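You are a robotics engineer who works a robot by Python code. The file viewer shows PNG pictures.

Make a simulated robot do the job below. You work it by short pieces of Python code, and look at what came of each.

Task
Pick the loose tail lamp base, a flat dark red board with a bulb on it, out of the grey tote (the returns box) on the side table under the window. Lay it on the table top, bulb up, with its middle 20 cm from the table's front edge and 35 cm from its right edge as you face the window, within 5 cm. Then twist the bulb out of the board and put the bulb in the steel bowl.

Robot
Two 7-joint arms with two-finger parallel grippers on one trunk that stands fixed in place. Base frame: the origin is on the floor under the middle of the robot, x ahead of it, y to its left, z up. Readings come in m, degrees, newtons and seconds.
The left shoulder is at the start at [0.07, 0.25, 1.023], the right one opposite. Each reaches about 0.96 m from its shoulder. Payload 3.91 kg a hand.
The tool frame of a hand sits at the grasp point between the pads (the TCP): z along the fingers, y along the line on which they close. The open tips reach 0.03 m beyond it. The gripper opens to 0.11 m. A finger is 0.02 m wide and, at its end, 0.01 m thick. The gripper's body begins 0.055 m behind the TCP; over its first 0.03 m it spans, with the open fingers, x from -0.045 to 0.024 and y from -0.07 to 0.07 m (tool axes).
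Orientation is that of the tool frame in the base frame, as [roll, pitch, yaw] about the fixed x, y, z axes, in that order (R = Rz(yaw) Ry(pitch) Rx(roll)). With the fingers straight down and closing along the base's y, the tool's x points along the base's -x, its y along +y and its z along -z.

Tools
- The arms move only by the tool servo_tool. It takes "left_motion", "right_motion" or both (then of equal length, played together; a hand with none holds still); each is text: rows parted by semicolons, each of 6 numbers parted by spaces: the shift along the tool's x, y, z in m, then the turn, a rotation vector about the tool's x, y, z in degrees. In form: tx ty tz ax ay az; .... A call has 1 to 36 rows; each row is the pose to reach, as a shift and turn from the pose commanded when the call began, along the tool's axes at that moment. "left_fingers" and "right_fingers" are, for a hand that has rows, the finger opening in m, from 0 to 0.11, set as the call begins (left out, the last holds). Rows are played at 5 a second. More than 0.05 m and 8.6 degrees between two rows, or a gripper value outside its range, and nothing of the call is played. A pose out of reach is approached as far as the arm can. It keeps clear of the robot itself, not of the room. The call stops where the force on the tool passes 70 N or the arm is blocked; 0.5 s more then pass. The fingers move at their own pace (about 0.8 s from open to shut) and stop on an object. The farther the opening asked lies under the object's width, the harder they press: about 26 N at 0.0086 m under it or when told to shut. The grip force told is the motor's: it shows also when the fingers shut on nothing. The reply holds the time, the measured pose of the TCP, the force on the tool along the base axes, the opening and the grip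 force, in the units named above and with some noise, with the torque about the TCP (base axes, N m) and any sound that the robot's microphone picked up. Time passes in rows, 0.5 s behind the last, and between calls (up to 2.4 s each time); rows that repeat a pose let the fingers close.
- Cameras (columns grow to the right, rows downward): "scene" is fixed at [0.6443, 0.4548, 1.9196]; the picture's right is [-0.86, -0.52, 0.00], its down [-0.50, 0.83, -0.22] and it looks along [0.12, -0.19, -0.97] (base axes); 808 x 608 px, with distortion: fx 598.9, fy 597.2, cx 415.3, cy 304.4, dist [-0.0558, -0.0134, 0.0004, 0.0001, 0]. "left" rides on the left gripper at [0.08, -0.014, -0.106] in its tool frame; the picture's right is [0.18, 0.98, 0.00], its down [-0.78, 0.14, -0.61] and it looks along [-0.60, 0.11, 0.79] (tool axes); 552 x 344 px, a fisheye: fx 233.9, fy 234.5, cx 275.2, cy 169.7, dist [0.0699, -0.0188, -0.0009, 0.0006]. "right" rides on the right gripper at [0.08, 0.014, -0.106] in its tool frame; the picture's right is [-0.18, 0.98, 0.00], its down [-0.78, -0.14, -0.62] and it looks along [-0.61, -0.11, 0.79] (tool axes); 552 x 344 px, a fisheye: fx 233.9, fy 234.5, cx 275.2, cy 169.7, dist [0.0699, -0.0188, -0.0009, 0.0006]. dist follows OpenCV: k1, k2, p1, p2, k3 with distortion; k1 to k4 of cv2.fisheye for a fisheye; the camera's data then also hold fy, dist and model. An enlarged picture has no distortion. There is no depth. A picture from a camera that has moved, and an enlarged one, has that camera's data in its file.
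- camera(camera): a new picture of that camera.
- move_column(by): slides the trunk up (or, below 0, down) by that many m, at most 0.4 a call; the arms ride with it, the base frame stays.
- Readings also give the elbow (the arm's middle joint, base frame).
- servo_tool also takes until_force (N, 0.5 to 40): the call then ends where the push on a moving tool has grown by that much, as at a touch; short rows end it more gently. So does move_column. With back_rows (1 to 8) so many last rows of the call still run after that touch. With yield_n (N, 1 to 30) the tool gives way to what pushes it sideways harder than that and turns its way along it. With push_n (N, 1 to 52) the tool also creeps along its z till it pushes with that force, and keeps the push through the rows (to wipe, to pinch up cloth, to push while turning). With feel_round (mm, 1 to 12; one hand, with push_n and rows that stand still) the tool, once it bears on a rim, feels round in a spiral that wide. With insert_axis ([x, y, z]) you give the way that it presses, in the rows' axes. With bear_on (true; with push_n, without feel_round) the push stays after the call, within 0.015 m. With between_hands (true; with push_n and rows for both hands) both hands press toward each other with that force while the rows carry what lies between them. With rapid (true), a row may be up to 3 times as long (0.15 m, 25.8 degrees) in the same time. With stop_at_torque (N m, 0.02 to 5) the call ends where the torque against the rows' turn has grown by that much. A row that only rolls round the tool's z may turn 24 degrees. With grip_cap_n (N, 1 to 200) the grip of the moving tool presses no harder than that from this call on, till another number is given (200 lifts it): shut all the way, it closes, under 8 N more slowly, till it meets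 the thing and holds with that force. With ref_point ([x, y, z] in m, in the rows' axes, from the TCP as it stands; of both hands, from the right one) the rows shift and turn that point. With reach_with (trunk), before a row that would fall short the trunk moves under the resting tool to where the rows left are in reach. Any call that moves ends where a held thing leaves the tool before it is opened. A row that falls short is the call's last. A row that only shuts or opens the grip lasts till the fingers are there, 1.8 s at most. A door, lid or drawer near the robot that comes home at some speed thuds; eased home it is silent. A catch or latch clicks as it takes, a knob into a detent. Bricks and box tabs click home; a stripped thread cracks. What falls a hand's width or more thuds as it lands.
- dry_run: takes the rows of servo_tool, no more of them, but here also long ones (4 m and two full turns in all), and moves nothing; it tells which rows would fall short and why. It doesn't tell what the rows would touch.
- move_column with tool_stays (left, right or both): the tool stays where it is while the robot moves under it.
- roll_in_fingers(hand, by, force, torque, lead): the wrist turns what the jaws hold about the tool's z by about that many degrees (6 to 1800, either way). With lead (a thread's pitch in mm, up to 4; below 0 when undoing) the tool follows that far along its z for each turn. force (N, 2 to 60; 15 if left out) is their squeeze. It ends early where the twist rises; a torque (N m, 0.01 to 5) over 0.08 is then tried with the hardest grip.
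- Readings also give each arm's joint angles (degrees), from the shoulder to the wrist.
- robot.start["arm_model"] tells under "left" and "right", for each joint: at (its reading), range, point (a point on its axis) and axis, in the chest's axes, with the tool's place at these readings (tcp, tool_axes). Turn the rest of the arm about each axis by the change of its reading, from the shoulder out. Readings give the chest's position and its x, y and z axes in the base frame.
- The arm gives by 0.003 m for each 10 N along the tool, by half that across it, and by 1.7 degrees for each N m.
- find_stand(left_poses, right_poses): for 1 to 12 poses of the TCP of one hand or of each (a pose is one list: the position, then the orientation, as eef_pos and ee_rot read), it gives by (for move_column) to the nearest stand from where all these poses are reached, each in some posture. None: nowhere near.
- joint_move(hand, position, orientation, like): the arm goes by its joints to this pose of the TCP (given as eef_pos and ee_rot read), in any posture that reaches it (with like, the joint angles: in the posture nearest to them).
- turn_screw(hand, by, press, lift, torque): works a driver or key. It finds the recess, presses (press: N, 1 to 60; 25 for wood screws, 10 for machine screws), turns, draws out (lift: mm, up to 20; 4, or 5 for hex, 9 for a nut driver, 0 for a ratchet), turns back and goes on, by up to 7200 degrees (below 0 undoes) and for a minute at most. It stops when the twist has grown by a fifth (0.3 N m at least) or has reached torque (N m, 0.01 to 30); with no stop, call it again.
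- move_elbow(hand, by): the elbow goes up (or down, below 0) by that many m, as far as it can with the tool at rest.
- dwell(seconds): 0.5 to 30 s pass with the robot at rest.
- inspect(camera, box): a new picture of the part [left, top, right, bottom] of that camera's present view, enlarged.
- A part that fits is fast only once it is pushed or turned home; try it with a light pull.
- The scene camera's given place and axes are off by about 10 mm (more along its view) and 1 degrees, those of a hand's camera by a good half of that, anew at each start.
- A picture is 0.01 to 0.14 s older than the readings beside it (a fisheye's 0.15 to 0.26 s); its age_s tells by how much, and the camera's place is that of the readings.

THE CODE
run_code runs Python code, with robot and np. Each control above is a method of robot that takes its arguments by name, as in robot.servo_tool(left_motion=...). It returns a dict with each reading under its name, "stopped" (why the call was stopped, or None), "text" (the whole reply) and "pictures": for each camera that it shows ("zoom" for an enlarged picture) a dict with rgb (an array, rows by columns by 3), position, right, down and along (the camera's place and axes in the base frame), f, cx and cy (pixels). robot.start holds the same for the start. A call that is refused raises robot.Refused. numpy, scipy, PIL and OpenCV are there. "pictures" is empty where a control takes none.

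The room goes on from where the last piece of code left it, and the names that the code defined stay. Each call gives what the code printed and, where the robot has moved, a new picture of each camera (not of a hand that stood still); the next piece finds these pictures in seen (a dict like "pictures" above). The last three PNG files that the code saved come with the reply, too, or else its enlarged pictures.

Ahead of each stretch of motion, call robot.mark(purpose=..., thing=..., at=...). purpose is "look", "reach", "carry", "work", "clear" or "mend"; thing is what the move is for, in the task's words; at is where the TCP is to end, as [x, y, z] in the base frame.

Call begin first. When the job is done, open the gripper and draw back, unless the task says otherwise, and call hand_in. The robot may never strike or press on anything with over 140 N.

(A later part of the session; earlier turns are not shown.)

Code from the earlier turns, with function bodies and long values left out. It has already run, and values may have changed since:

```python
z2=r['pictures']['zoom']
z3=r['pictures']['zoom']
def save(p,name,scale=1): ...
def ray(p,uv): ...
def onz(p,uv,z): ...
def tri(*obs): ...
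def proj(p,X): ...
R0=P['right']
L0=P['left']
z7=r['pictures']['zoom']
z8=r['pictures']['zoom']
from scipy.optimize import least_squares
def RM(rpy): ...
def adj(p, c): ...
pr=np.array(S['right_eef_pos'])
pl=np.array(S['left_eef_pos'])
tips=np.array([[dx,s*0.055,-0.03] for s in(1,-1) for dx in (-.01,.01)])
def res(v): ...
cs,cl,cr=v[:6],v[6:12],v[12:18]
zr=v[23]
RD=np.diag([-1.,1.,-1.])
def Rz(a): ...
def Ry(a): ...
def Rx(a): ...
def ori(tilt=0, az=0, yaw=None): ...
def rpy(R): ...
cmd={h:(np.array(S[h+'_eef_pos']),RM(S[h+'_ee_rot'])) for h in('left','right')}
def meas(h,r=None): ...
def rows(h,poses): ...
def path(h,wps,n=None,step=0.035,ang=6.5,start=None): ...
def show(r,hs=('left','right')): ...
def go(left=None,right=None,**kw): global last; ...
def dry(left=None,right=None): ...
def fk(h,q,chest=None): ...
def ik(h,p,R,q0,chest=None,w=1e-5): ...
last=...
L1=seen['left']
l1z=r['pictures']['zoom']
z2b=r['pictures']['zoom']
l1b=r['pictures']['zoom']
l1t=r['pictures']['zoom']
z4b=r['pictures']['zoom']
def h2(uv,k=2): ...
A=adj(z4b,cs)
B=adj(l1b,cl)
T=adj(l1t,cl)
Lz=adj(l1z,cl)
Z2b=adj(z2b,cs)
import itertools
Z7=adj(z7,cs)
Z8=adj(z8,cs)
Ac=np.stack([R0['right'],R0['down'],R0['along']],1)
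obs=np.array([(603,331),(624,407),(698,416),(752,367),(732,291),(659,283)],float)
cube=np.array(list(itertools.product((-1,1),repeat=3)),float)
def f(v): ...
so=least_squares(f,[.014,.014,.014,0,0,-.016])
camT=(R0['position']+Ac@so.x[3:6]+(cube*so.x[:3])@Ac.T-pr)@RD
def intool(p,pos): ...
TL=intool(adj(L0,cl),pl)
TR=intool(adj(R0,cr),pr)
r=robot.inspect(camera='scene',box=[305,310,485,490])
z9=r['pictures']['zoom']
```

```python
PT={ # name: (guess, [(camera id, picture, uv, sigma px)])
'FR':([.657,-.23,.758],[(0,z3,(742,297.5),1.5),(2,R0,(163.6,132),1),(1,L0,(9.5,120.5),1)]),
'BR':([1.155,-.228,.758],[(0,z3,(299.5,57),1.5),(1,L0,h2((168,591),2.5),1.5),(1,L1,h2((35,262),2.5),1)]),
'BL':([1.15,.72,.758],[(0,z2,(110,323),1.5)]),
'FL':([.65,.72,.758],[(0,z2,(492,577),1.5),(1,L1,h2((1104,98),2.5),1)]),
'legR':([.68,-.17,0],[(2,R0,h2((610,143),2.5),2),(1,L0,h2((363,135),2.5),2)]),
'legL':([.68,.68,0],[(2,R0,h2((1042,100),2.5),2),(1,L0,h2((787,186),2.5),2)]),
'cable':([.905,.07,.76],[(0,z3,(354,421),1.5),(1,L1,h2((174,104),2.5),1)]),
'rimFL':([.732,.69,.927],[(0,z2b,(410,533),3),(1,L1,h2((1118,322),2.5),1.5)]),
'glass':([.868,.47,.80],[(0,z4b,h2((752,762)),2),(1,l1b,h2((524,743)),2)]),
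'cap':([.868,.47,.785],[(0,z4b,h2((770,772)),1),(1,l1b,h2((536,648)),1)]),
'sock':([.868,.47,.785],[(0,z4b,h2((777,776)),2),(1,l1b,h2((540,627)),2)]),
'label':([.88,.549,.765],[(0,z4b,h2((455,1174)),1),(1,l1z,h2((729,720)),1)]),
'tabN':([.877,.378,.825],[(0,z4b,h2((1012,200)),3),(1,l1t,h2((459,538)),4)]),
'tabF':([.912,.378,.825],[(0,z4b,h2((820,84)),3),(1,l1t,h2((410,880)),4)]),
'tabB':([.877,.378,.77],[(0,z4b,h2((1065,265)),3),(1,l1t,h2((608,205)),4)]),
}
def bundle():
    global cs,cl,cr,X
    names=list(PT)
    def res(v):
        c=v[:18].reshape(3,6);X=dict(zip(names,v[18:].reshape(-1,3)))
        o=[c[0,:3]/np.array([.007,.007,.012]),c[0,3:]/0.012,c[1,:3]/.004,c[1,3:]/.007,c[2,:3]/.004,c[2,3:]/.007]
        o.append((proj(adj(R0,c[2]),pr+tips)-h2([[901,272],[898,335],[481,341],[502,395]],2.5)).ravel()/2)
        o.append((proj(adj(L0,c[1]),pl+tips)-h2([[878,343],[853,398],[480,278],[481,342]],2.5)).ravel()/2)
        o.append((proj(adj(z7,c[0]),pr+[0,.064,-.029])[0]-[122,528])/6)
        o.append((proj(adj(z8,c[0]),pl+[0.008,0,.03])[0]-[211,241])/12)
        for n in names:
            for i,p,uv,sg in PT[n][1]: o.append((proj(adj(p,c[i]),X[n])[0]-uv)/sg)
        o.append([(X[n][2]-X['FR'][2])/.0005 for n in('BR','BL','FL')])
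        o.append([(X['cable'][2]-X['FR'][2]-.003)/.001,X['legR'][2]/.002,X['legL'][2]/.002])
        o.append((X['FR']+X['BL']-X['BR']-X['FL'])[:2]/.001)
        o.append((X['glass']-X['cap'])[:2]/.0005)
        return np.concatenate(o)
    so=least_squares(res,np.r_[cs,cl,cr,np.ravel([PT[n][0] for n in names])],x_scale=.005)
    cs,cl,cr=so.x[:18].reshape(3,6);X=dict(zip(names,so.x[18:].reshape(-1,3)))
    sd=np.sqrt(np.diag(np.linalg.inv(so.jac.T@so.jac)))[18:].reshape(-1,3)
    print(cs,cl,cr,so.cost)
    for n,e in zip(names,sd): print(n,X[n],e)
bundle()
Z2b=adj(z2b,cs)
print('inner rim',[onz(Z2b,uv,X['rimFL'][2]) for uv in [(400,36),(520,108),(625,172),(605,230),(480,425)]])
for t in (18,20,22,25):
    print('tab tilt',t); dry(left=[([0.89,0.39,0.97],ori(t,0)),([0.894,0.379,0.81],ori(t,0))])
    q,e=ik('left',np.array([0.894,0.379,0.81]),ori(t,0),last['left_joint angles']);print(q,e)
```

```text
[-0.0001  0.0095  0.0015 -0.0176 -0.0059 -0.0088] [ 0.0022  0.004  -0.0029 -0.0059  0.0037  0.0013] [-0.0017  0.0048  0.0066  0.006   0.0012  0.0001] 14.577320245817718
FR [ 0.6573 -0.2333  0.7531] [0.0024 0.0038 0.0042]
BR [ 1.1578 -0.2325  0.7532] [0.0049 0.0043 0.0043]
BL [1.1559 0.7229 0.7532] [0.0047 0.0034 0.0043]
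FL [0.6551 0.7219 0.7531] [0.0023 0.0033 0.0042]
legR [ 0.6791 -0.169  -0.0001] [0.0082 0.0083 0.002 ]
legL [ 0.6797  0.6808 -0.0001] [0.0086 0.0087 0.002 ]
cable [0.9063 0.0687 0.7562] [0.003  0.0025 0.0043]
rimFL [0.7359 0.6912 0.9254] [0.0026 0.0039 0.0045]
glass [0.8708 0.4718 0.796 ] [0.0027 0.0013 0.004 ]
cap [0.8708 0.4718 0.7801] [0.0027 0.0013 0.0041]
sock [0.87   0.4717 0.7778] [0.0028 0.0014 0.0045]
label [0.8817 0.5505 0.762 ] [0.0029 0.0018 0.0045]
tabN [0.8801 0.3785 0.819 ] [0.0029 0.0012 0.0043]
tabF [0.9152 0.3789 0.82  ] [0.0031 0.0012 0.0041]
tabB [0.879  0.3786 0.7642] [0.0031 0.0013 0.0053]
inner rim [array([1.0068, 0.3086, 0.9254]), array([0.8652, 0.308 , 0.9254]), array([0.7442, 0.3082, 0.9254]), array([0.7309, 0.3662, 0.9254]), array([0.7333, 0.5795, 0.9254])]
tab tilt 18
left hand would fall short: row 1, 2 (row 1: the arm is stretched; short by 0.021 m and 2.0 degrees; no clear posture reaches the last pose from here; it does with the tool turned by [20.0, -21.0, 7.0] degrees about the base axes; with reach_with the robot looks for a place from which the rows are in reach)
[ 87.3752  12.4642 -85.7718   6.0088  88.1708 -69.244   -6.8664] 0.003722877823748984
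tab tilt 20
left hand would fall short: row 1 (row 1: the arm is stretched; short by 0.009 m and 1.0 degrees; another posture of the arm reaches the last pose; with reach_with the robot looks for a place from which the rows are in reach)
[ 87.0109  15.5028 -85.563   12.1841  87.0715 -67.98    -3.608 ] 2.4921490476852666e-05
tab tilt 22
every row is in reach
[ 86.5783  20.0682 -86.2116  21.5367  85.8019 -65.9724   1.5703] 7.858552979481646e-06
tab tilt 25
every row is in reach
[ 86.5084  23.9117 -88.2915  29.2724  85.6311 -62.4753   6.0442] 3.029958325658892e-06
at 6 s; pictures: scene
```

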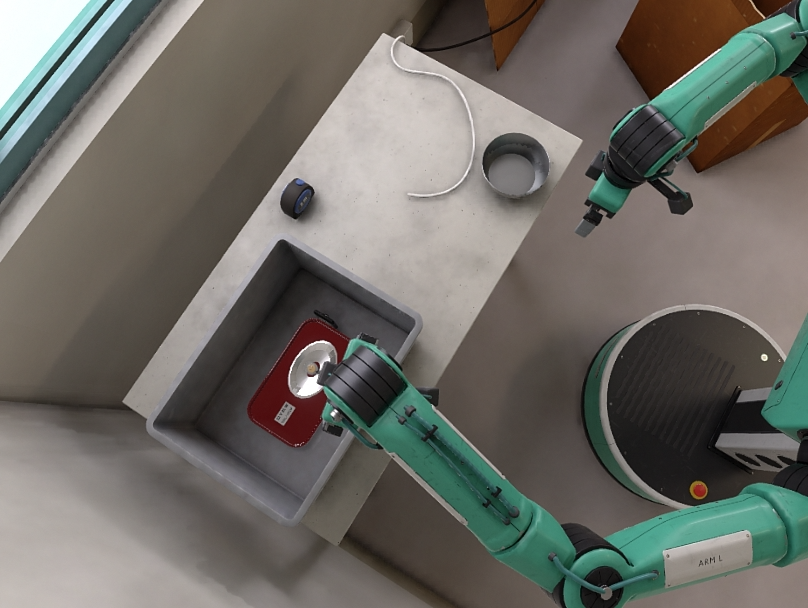

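```python
Rg=ori(25,0)
ps=path('left',[([0.86,0.40,0.99],ori(22,3)),([0.8975,0.381,0.895],Rg)])
d=dry(left=ps)
if 'every row' in d['text']:
    robot.mark(purpose='reach',thing='tail lamp base',at=[0.8975,0.379,0.812])
    r=go(left=ps,left_fingers=0.04)
    L2=robot.camera(camera='left')['pictures']['left']
    l2z=robot.inspect(camera='left',box=[210,60,400,190])['pictures']['zoom']
    zz=robot.inspect(camera='scene',box=[270,240,450,420])['pictures']['zoom']
    save(L2,'a.png',2.5);save(l2z,'b.png',2);save(zz,'c.png')
```

```text
every row is in reach
t 9.0 stopped None chest [0.0049, 0.0008, 1.0212]
left [0.897, 0.3816, 0.8962] [179.8, 24.9, 179.9] F [-1.3, 0.4, 0.2] M [-0.02, -0.04, 0.02] w 0.0402 0.0 q [92.4, 24.0, -84.0, 29.4, 82.4, -70.1, 5.6] el [0.4443, 0.394, 1.0389]
  > left joints allow a turn about the tool's z of: [170.0, -160.0]
at 9 s; pictures: scene, left, a.png, b.png, c.png
```

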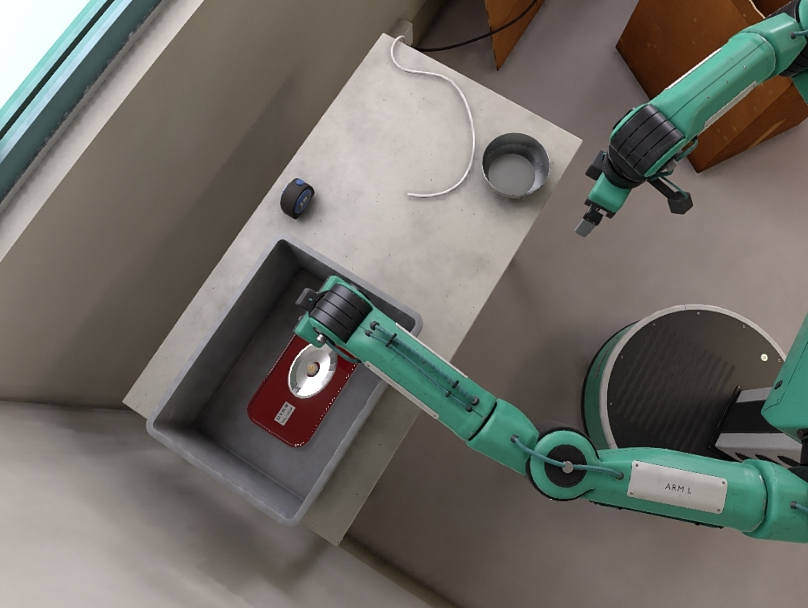

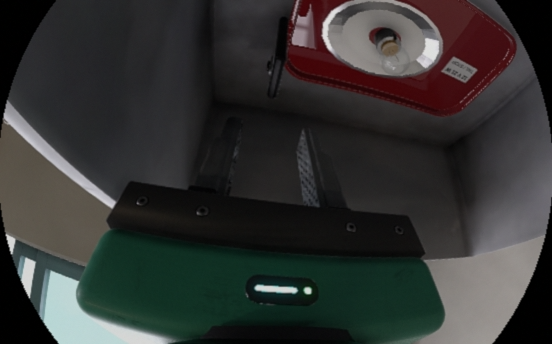

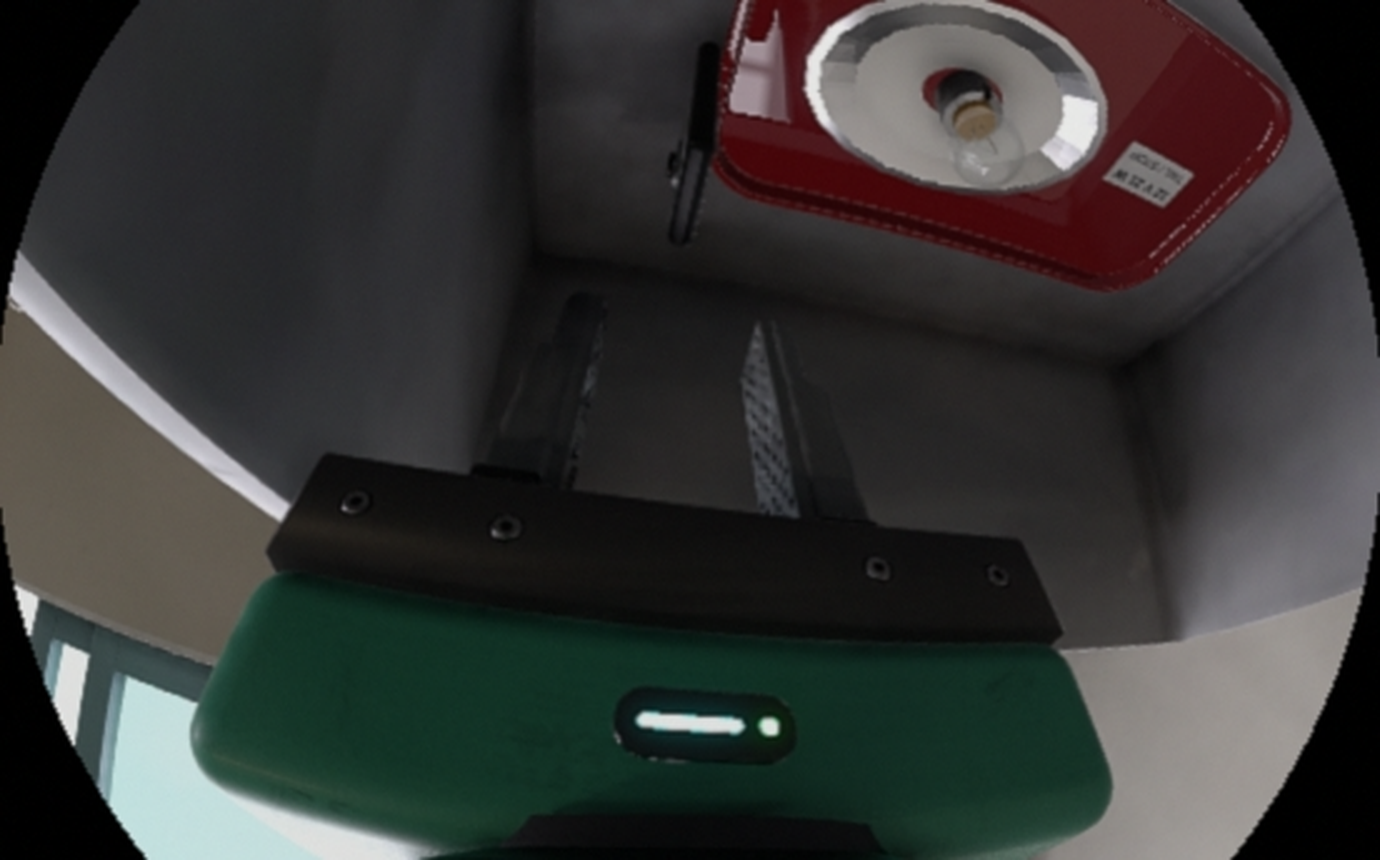

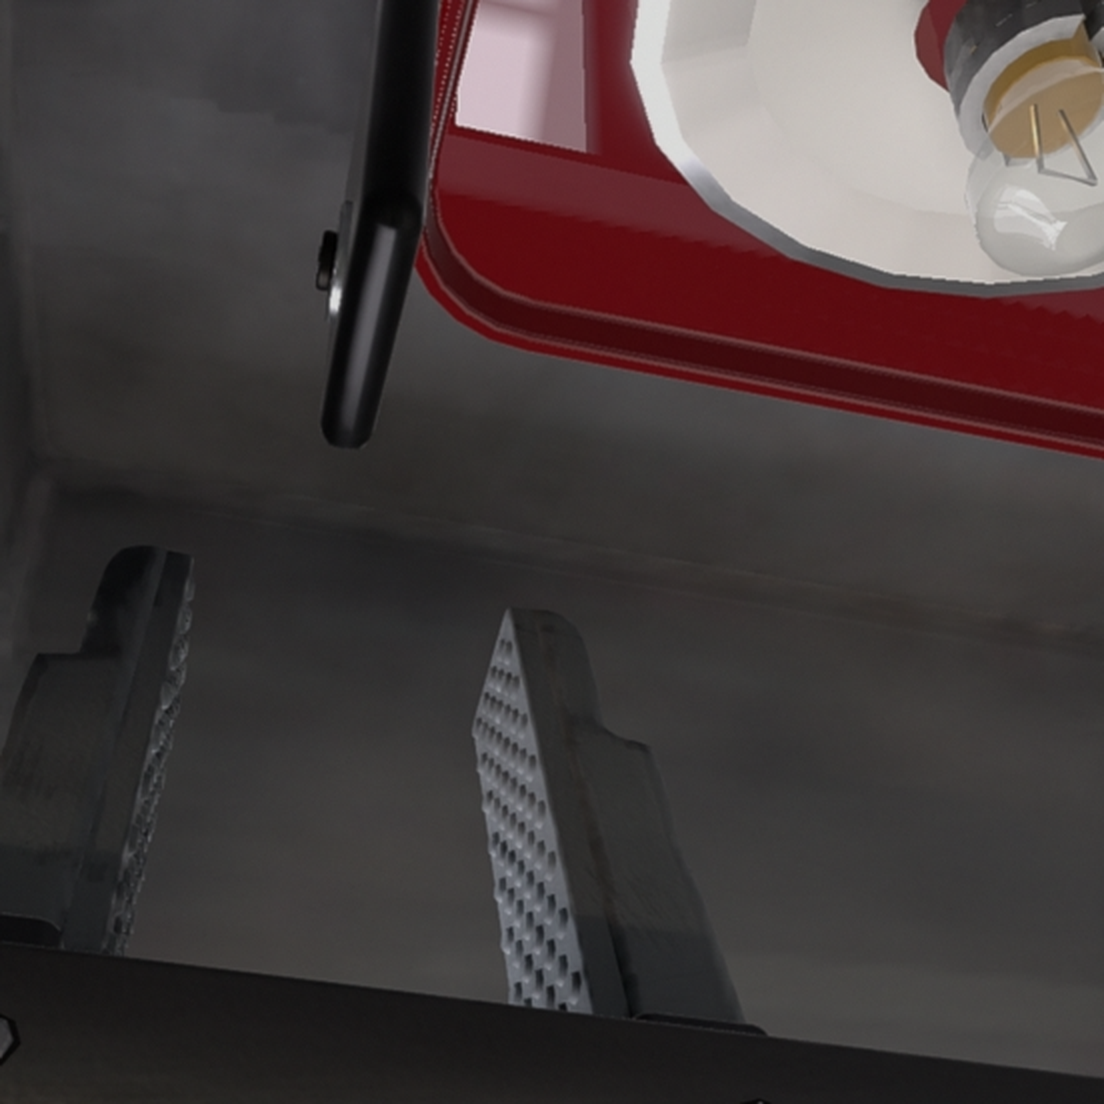

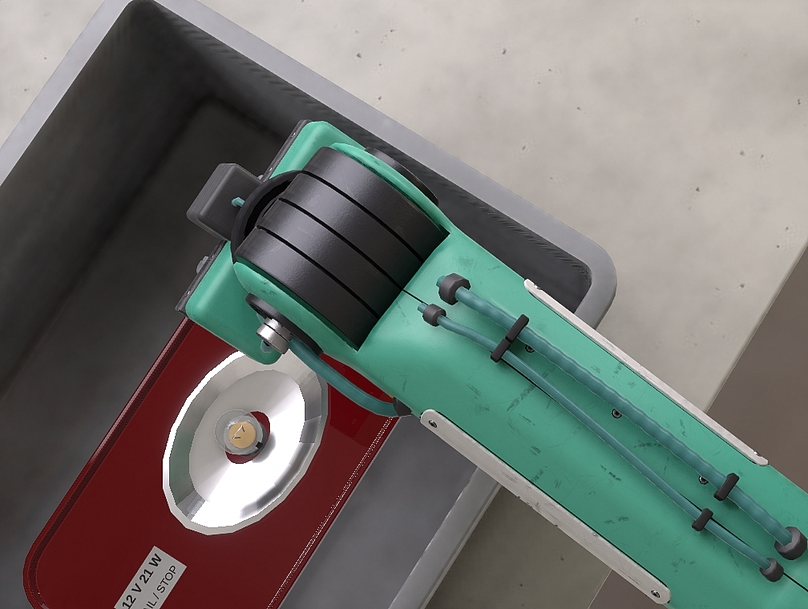

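```python
l2b=robot.inspect(camera='left',box=[362,20,418,80])['pictures']['zoom']
l2l=robot.inspect(camera='left',box=[435,50,485,90])['pictures']['zoom']
l2t=robot.inspect(camera='left',box=[250,10,320,100])['pictures']['zoom']
def gam(p,g=.6): return (255*(p['rgb']/255.)**g).astype(np.uint8)
save(gam(l2b,.8),'a.png',2);save(l2l,'b.png',2);save(gam(l2t),'c.png',2)
```

```text
at 9 s; pictures: a.png, b.png, c.png
```

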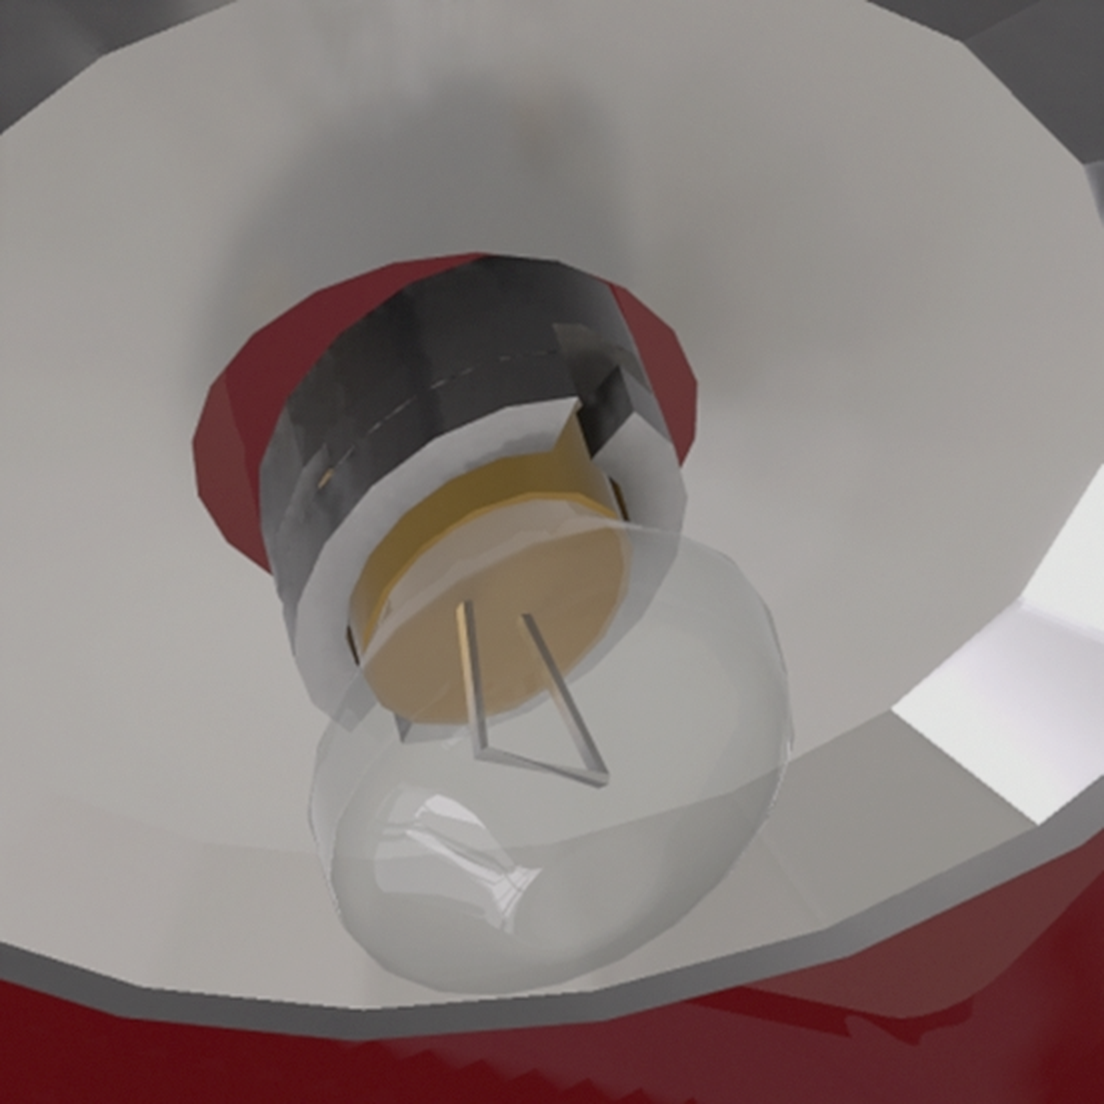

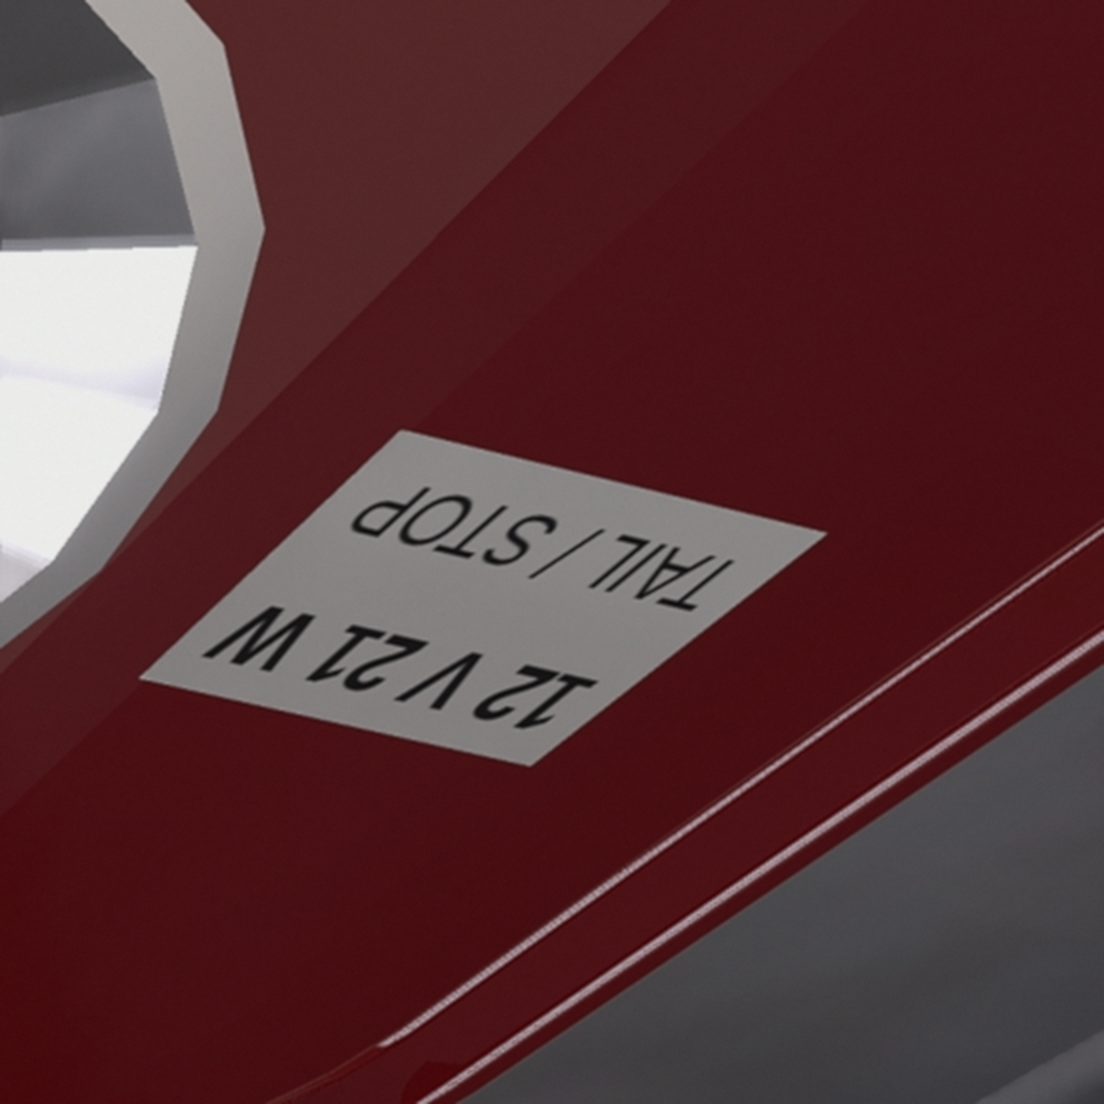

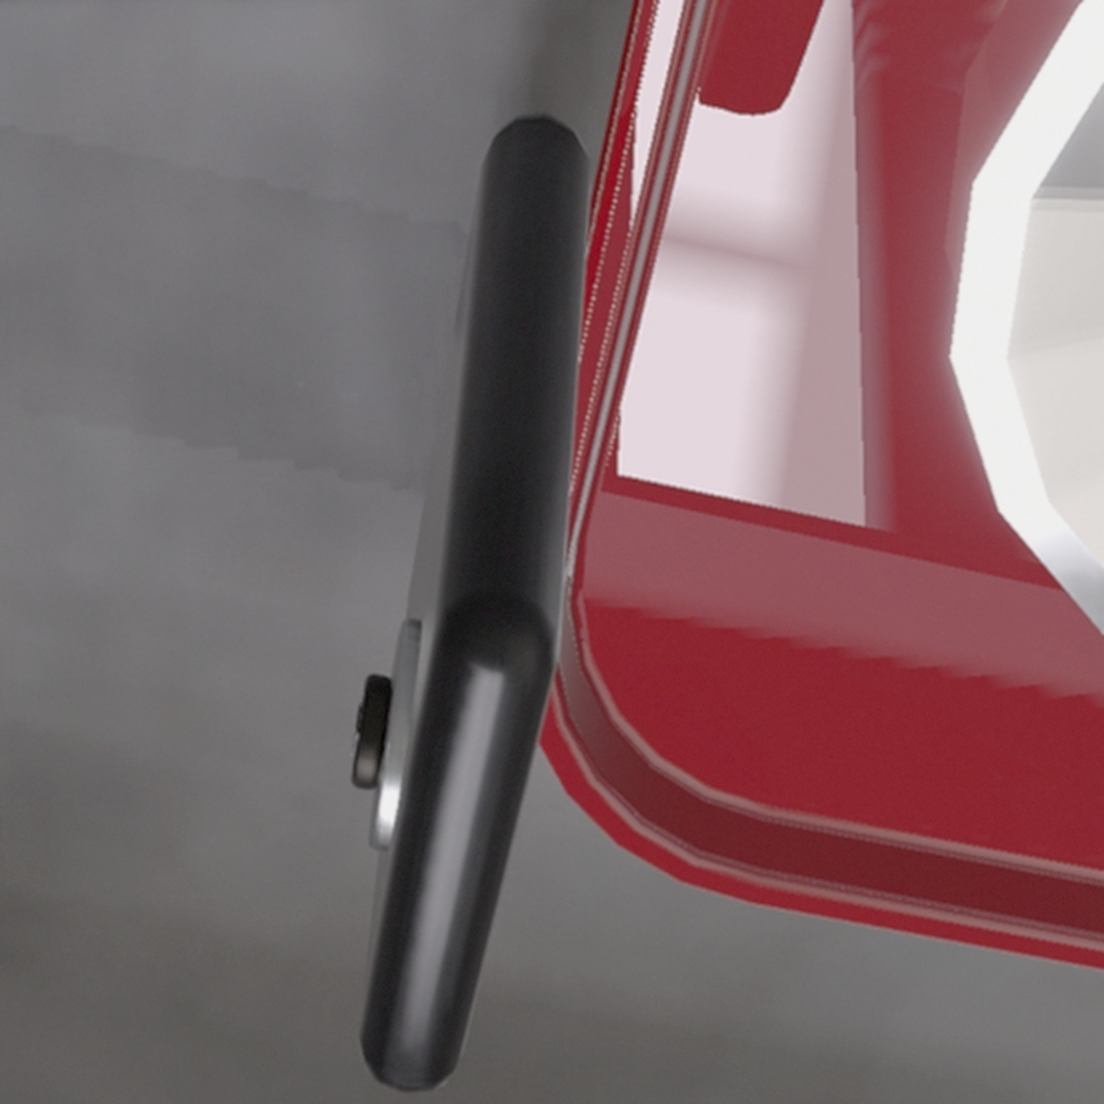

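```python
PT['label'][1].append((1,l2l,h2((139,678)),2))
PT['cap'][1].append((1,l2b,h2((497,609)),3))
PT['sock'][1].append((1,l2b,h2((491,569)),4))
PT['glass'][1].append((1,l2b,h2((548,762)),5))
PT['tabN'][1].append((1,l2t,h2((495,655)),6))
PT['tabF'][1].append((1,l2t,h2((412,1035)),6))
PT['tabB'][1].append((1,l2t,h2((535,180)),6))
PT['label2']=([.858,.594,.762],[(1,l2l,h2((828,533)),2),(1,l1z,h2((869,710)),1)])
PT['fil']=([.87,.476,.797],[(1,l2b,h2((603,779)),2),(1,l1b,h2((564,756)),1),(0,z4b,h2((738,785)),1)])
bundle()
Q=adj(l2z,cl);p,R=meas('left')
print(proj(Q,[p+R@np.array(t) for t in [(.01,.02,.03),(-.01,.02,.03),(.01,-.02,.03)]])*2)
```

```text
[ 0.0014  0.0113  0.0052 -0.0164 -0.0069 -0.0104] [ 0.0017  0.0029 -0.0052 -0.0139  0.0055 -0.0005] [-0.0021  0.0043  0.0068  0.0018  0.0039 -0.0004] 19.678032216898533
FR [ 0.6579 -0.2294  0.7579] [0.0022 0.0033 0.0035]
BR [ 1.1552 -0.2276  0.758 ] [0.0042 0.0036 0.0036]
BL [1.1517 0.721  0.7579] [0.0037 0.0029 0.0036]
FL [0.6542 0.7191 0.7578] [0.0021 0.0027 0.0036]
legR [ 0.6858 -0.168  -0.0001] [0.0077 0.0081 0.002 ]
legL [ 0.6849  0.6831 -0.0001] [0.0081 0.0084 0.002 ]
cable [0.9051 0.0714 0.7609] [0.0026 0.0022 0.0036]
rimFL [0.7341 0.689  0.9287] [0.0025 0.0036 0.0043]
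glass [0.8678 0.4714 0.8034] [0.0018 0.0011 0.0019]
cap [0.8678 0.4713 0.7881] [0.0017 0.0011 0.0018]
sock [0.8674 0.4712 0.7852] [0.0018 0.0011 0.0021]
label [0.8787 0.5491 0.7704] [0.0018 0.0014 0.0018]
tabN [0.8773 0.3793 0.8263] [0.0022 0.0009 0.0028]
tabF [0.9123 0.3795 0.8266] [0.0022 0.0009 0.0025]
tabB [0.8764 0.3794 0.7726] [0.0023 0.001  0.0036]
label2 [0.8561 0.5873 0.772 ] [0.0018 0.0016 0.0018]
fil [0.8678 0.4753 0.8033] [0.0017 0.0011 0.0017]
[[506.3265 598.8471]
 [470.278  722.202 ]
 [204.2643 548.7198]]
at 9 s; pictures: none, as the robot has not moved
```

```python
pg=np.array([0.896,0.3793,0.814])
robot.mark(purpose='reach',thing='tail lamp base',at=pg.tolist())
r=go(left=path('left',[(pg,Rg)],n=6),until_force=6)
```

```text
t 12.7 stopped None chest [0.0049, 0.0008, 1.0212]
left [0.8967, 0.3808, 0.8129] [179.8, 24.9, 179.8] F [-0.1, 0.2, 0.0] M [-0.01, -0.04, 0.0] w 0.0402 0.1 q [86.6, 24.5, -86.4, 30.5, 83.5, -63.4, 6.6] el [0.4432, 0.4004, 1.002]
  > left joints allow a turn about the tool's z of: [170.0, -160.0]
at 13 s; pictures: scene, left
```

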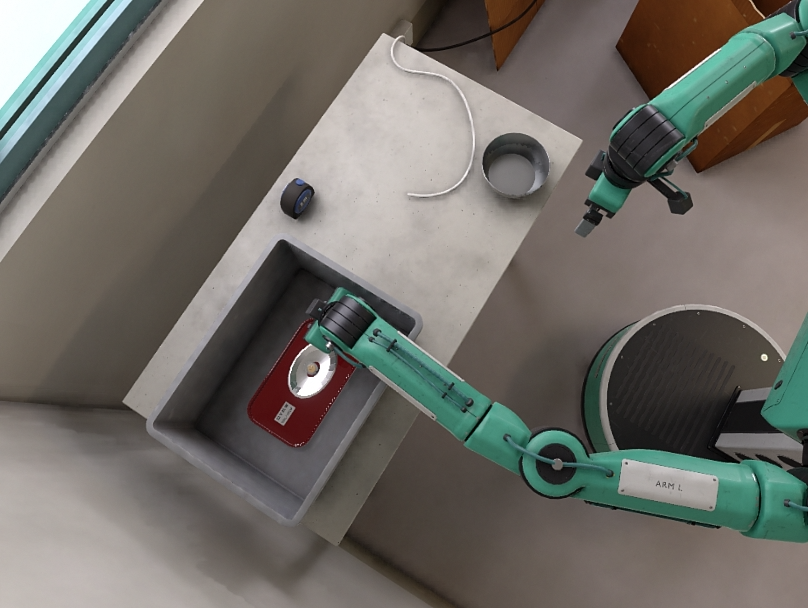

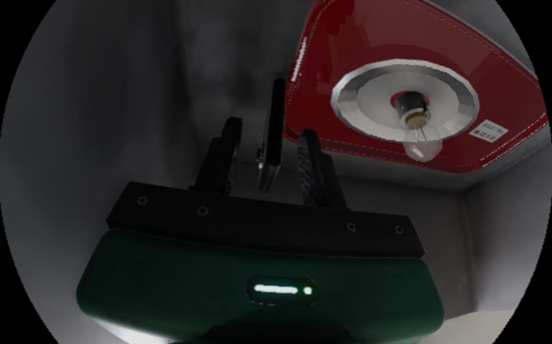

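```python
l3b=robot.inspect(camera='left',box=[380,85,456,170])['pictures']['zoom']
l3l=robot.inspect(camera='left',box=[465,110,515,150])['pictures']['zoom']
r=go(left=[cmd['left']],left_fingers=0.0)
L3=robot.camera(camera='left')['pictures']['left']
save(gam(l3b,.7),'a.png',2);save(gam(l3l,.7),'b.png',2);save(gam(L3),'c.png',2.5)
```

```text
t 13.5 stopped None chest [0.0049, 0.0005, 1.0222]
left [0.8971, 0.3806, 0.8132] [-180.0, 24.8, 180.0] F [-1.1, -0.7, -0.5] M [-0.02, 0.01, -0.05] w 0.0084 26.2 q [86.6, 24.3, -86.2, 30.0, 83.6, -63.5, 6.3] el [0.4428, 0.3997, 1.0024]
  > left joints allow a turn about the tool's z of: [170.0, -160.0]
at 14 s; pictures: scene, left, a.png, b.png, c.png
```

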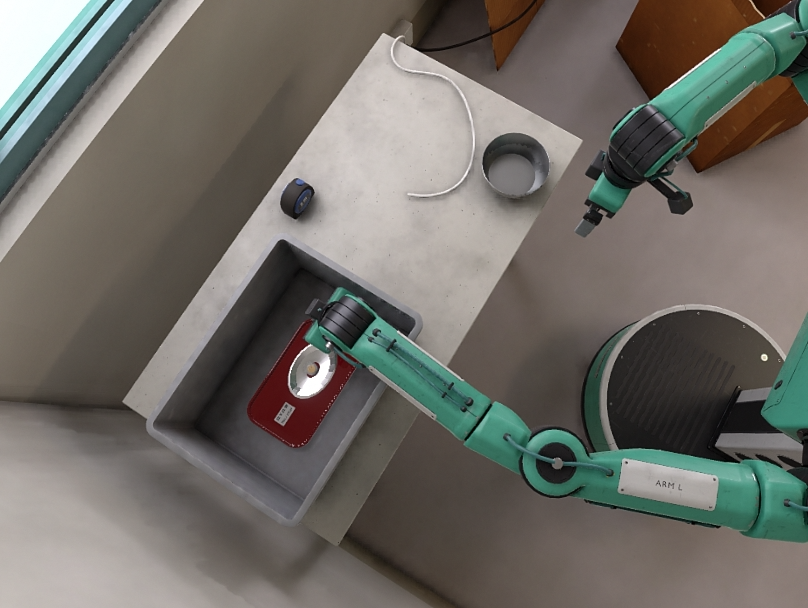

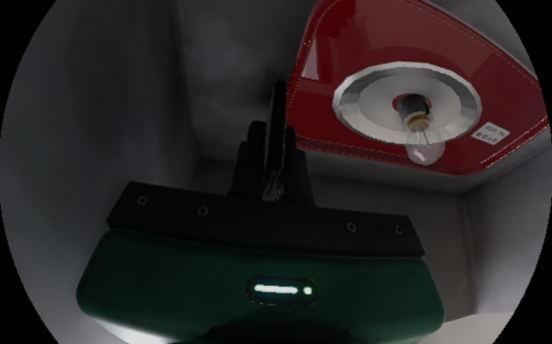

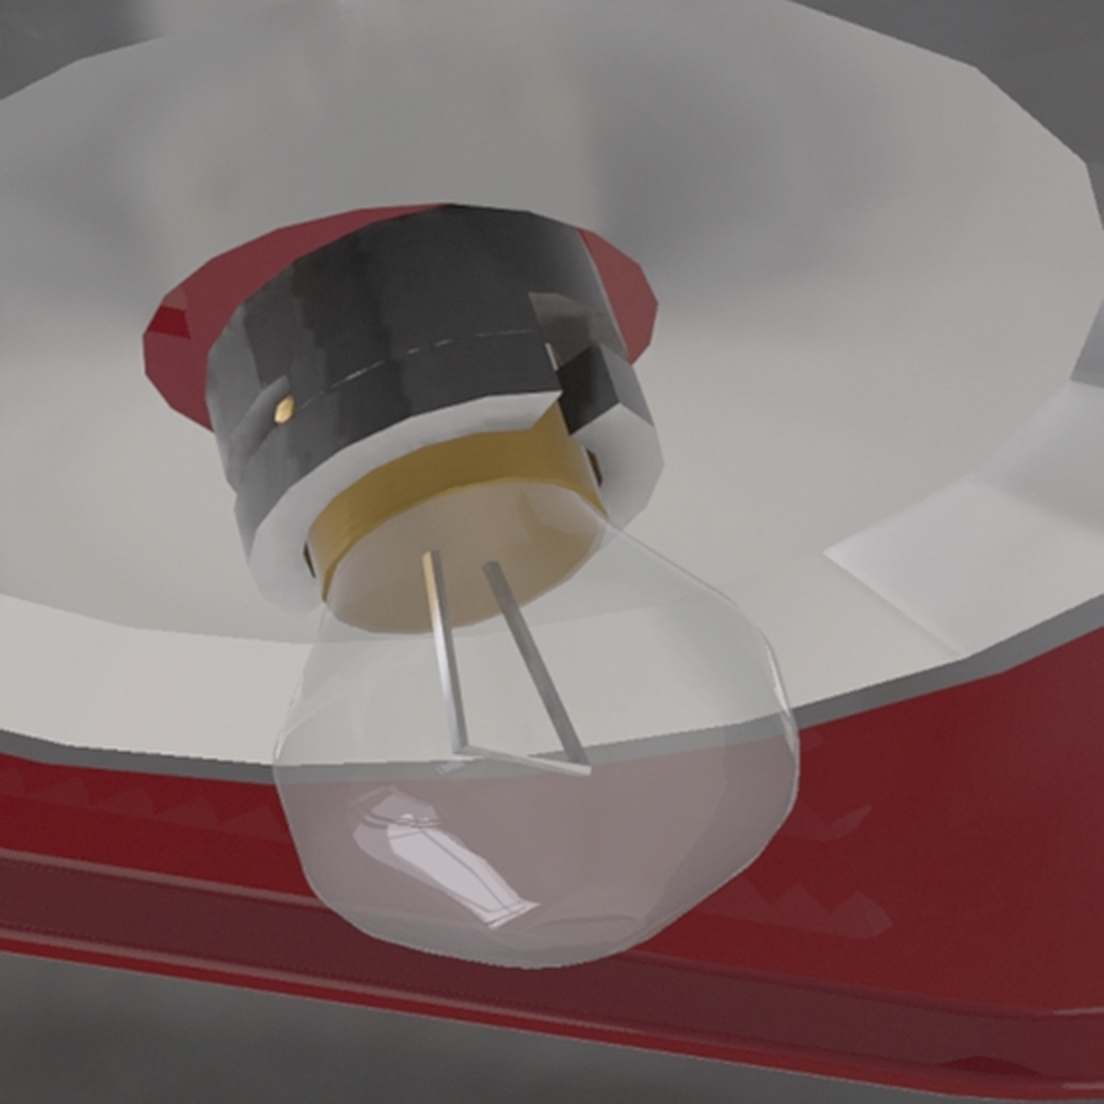

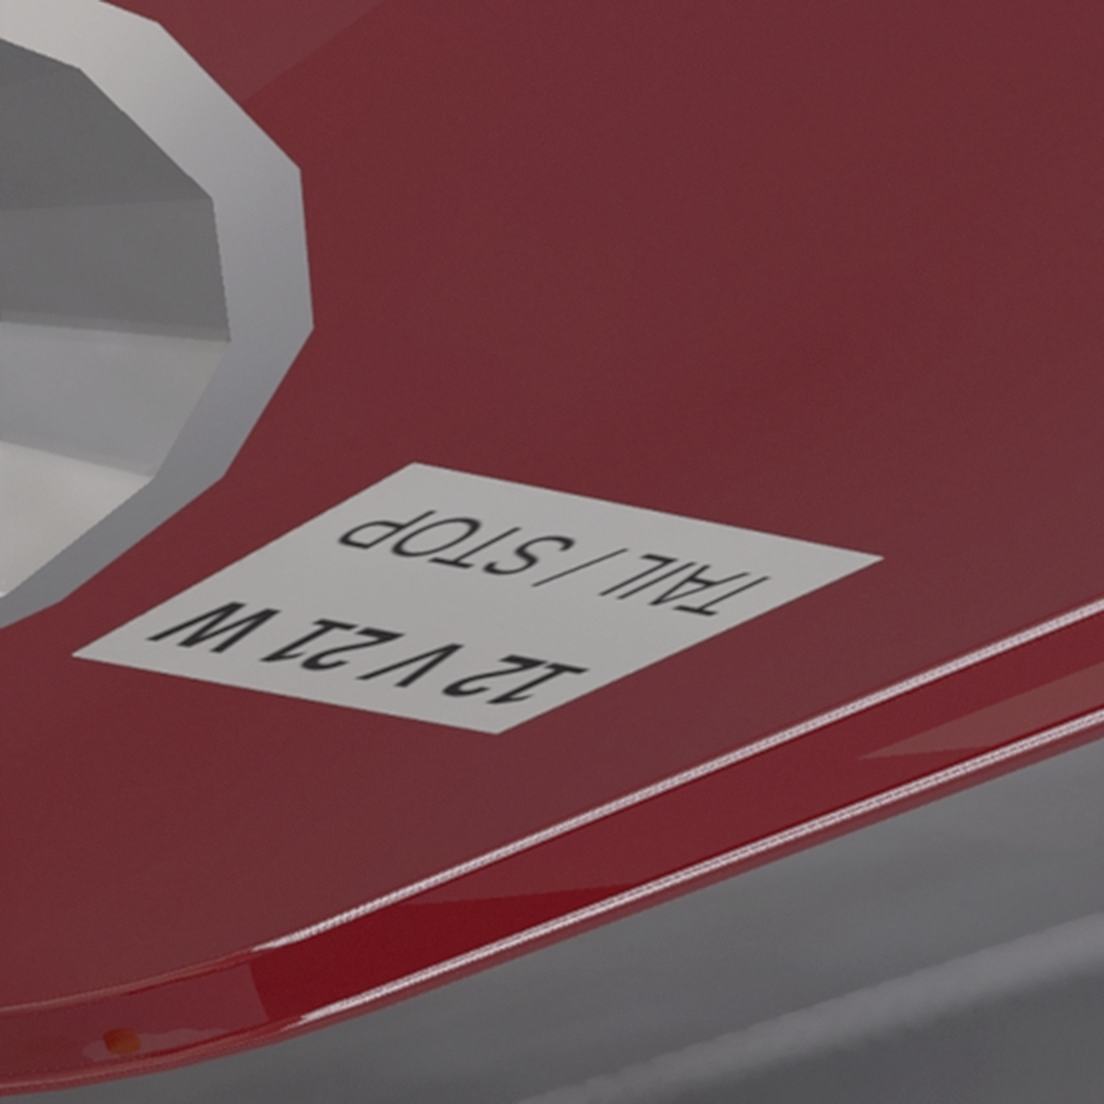

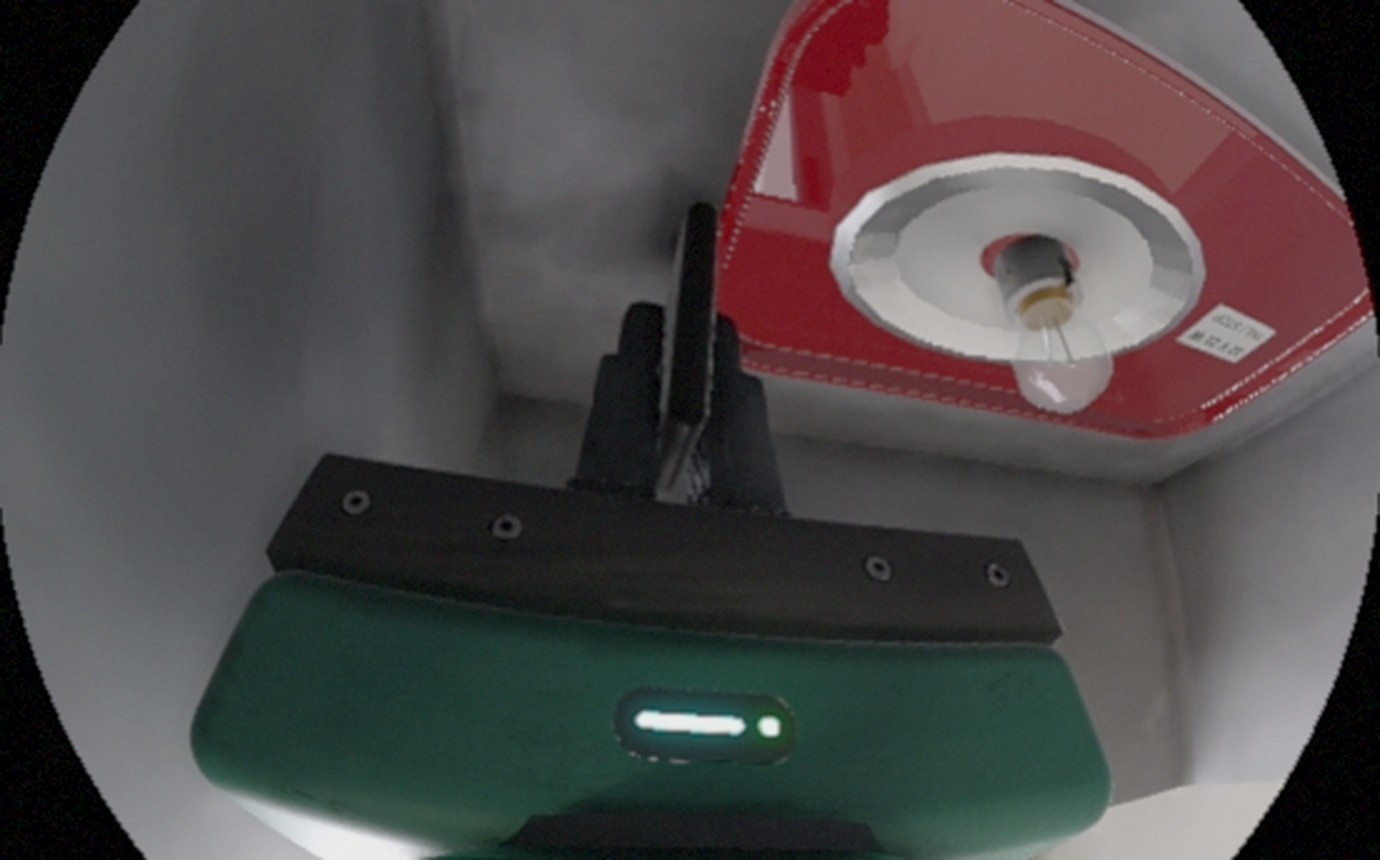

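```python
pgm,Rgm=meas('left')
l3c=robot.inspect(camera='left',box=[380,85,520,175])['pictures']['zoom']
robot.mark(purpose='carry',thing='tail lamp base',at=[0.755,0.055,0.81])
r=go(left=path('left',[(pg+[0,0.003,0.05],Rg)],n=6))
l4c=robot.inspect(camera='left',box=[380,85,520,175])['pictures']['zoom']
save(np.hstack([gam(l3c,.7),gam(l4c,.7)]),'a.png',1.5)
```

```text
t 15.4 stopped stopped in row 6 (left hand): the held thing left the tool; the commanded pose is now the measured one chest [0.0048, 0.0004, 1.0222]
left [0.8964, 0.3836, 0.8645] [179.9, 24.8, 180.0] F [-0.2, -0.7, 0.3] M [-0.01, 0.0, -0.02] w 0.0 18.5 q [90.2, 25.0, -84.9, 31.0, 82.8, -67.7, 6.3] el [0.442, 0.403, 1.0232]
  > left joints allow a turn about the tool's z of: [170.0, -160.0]
  > stopped in row 6 (left hand): the held thing left the tool; the commanded pose is now the measured one
at 15 s; pictures: scene, left, a.png
```

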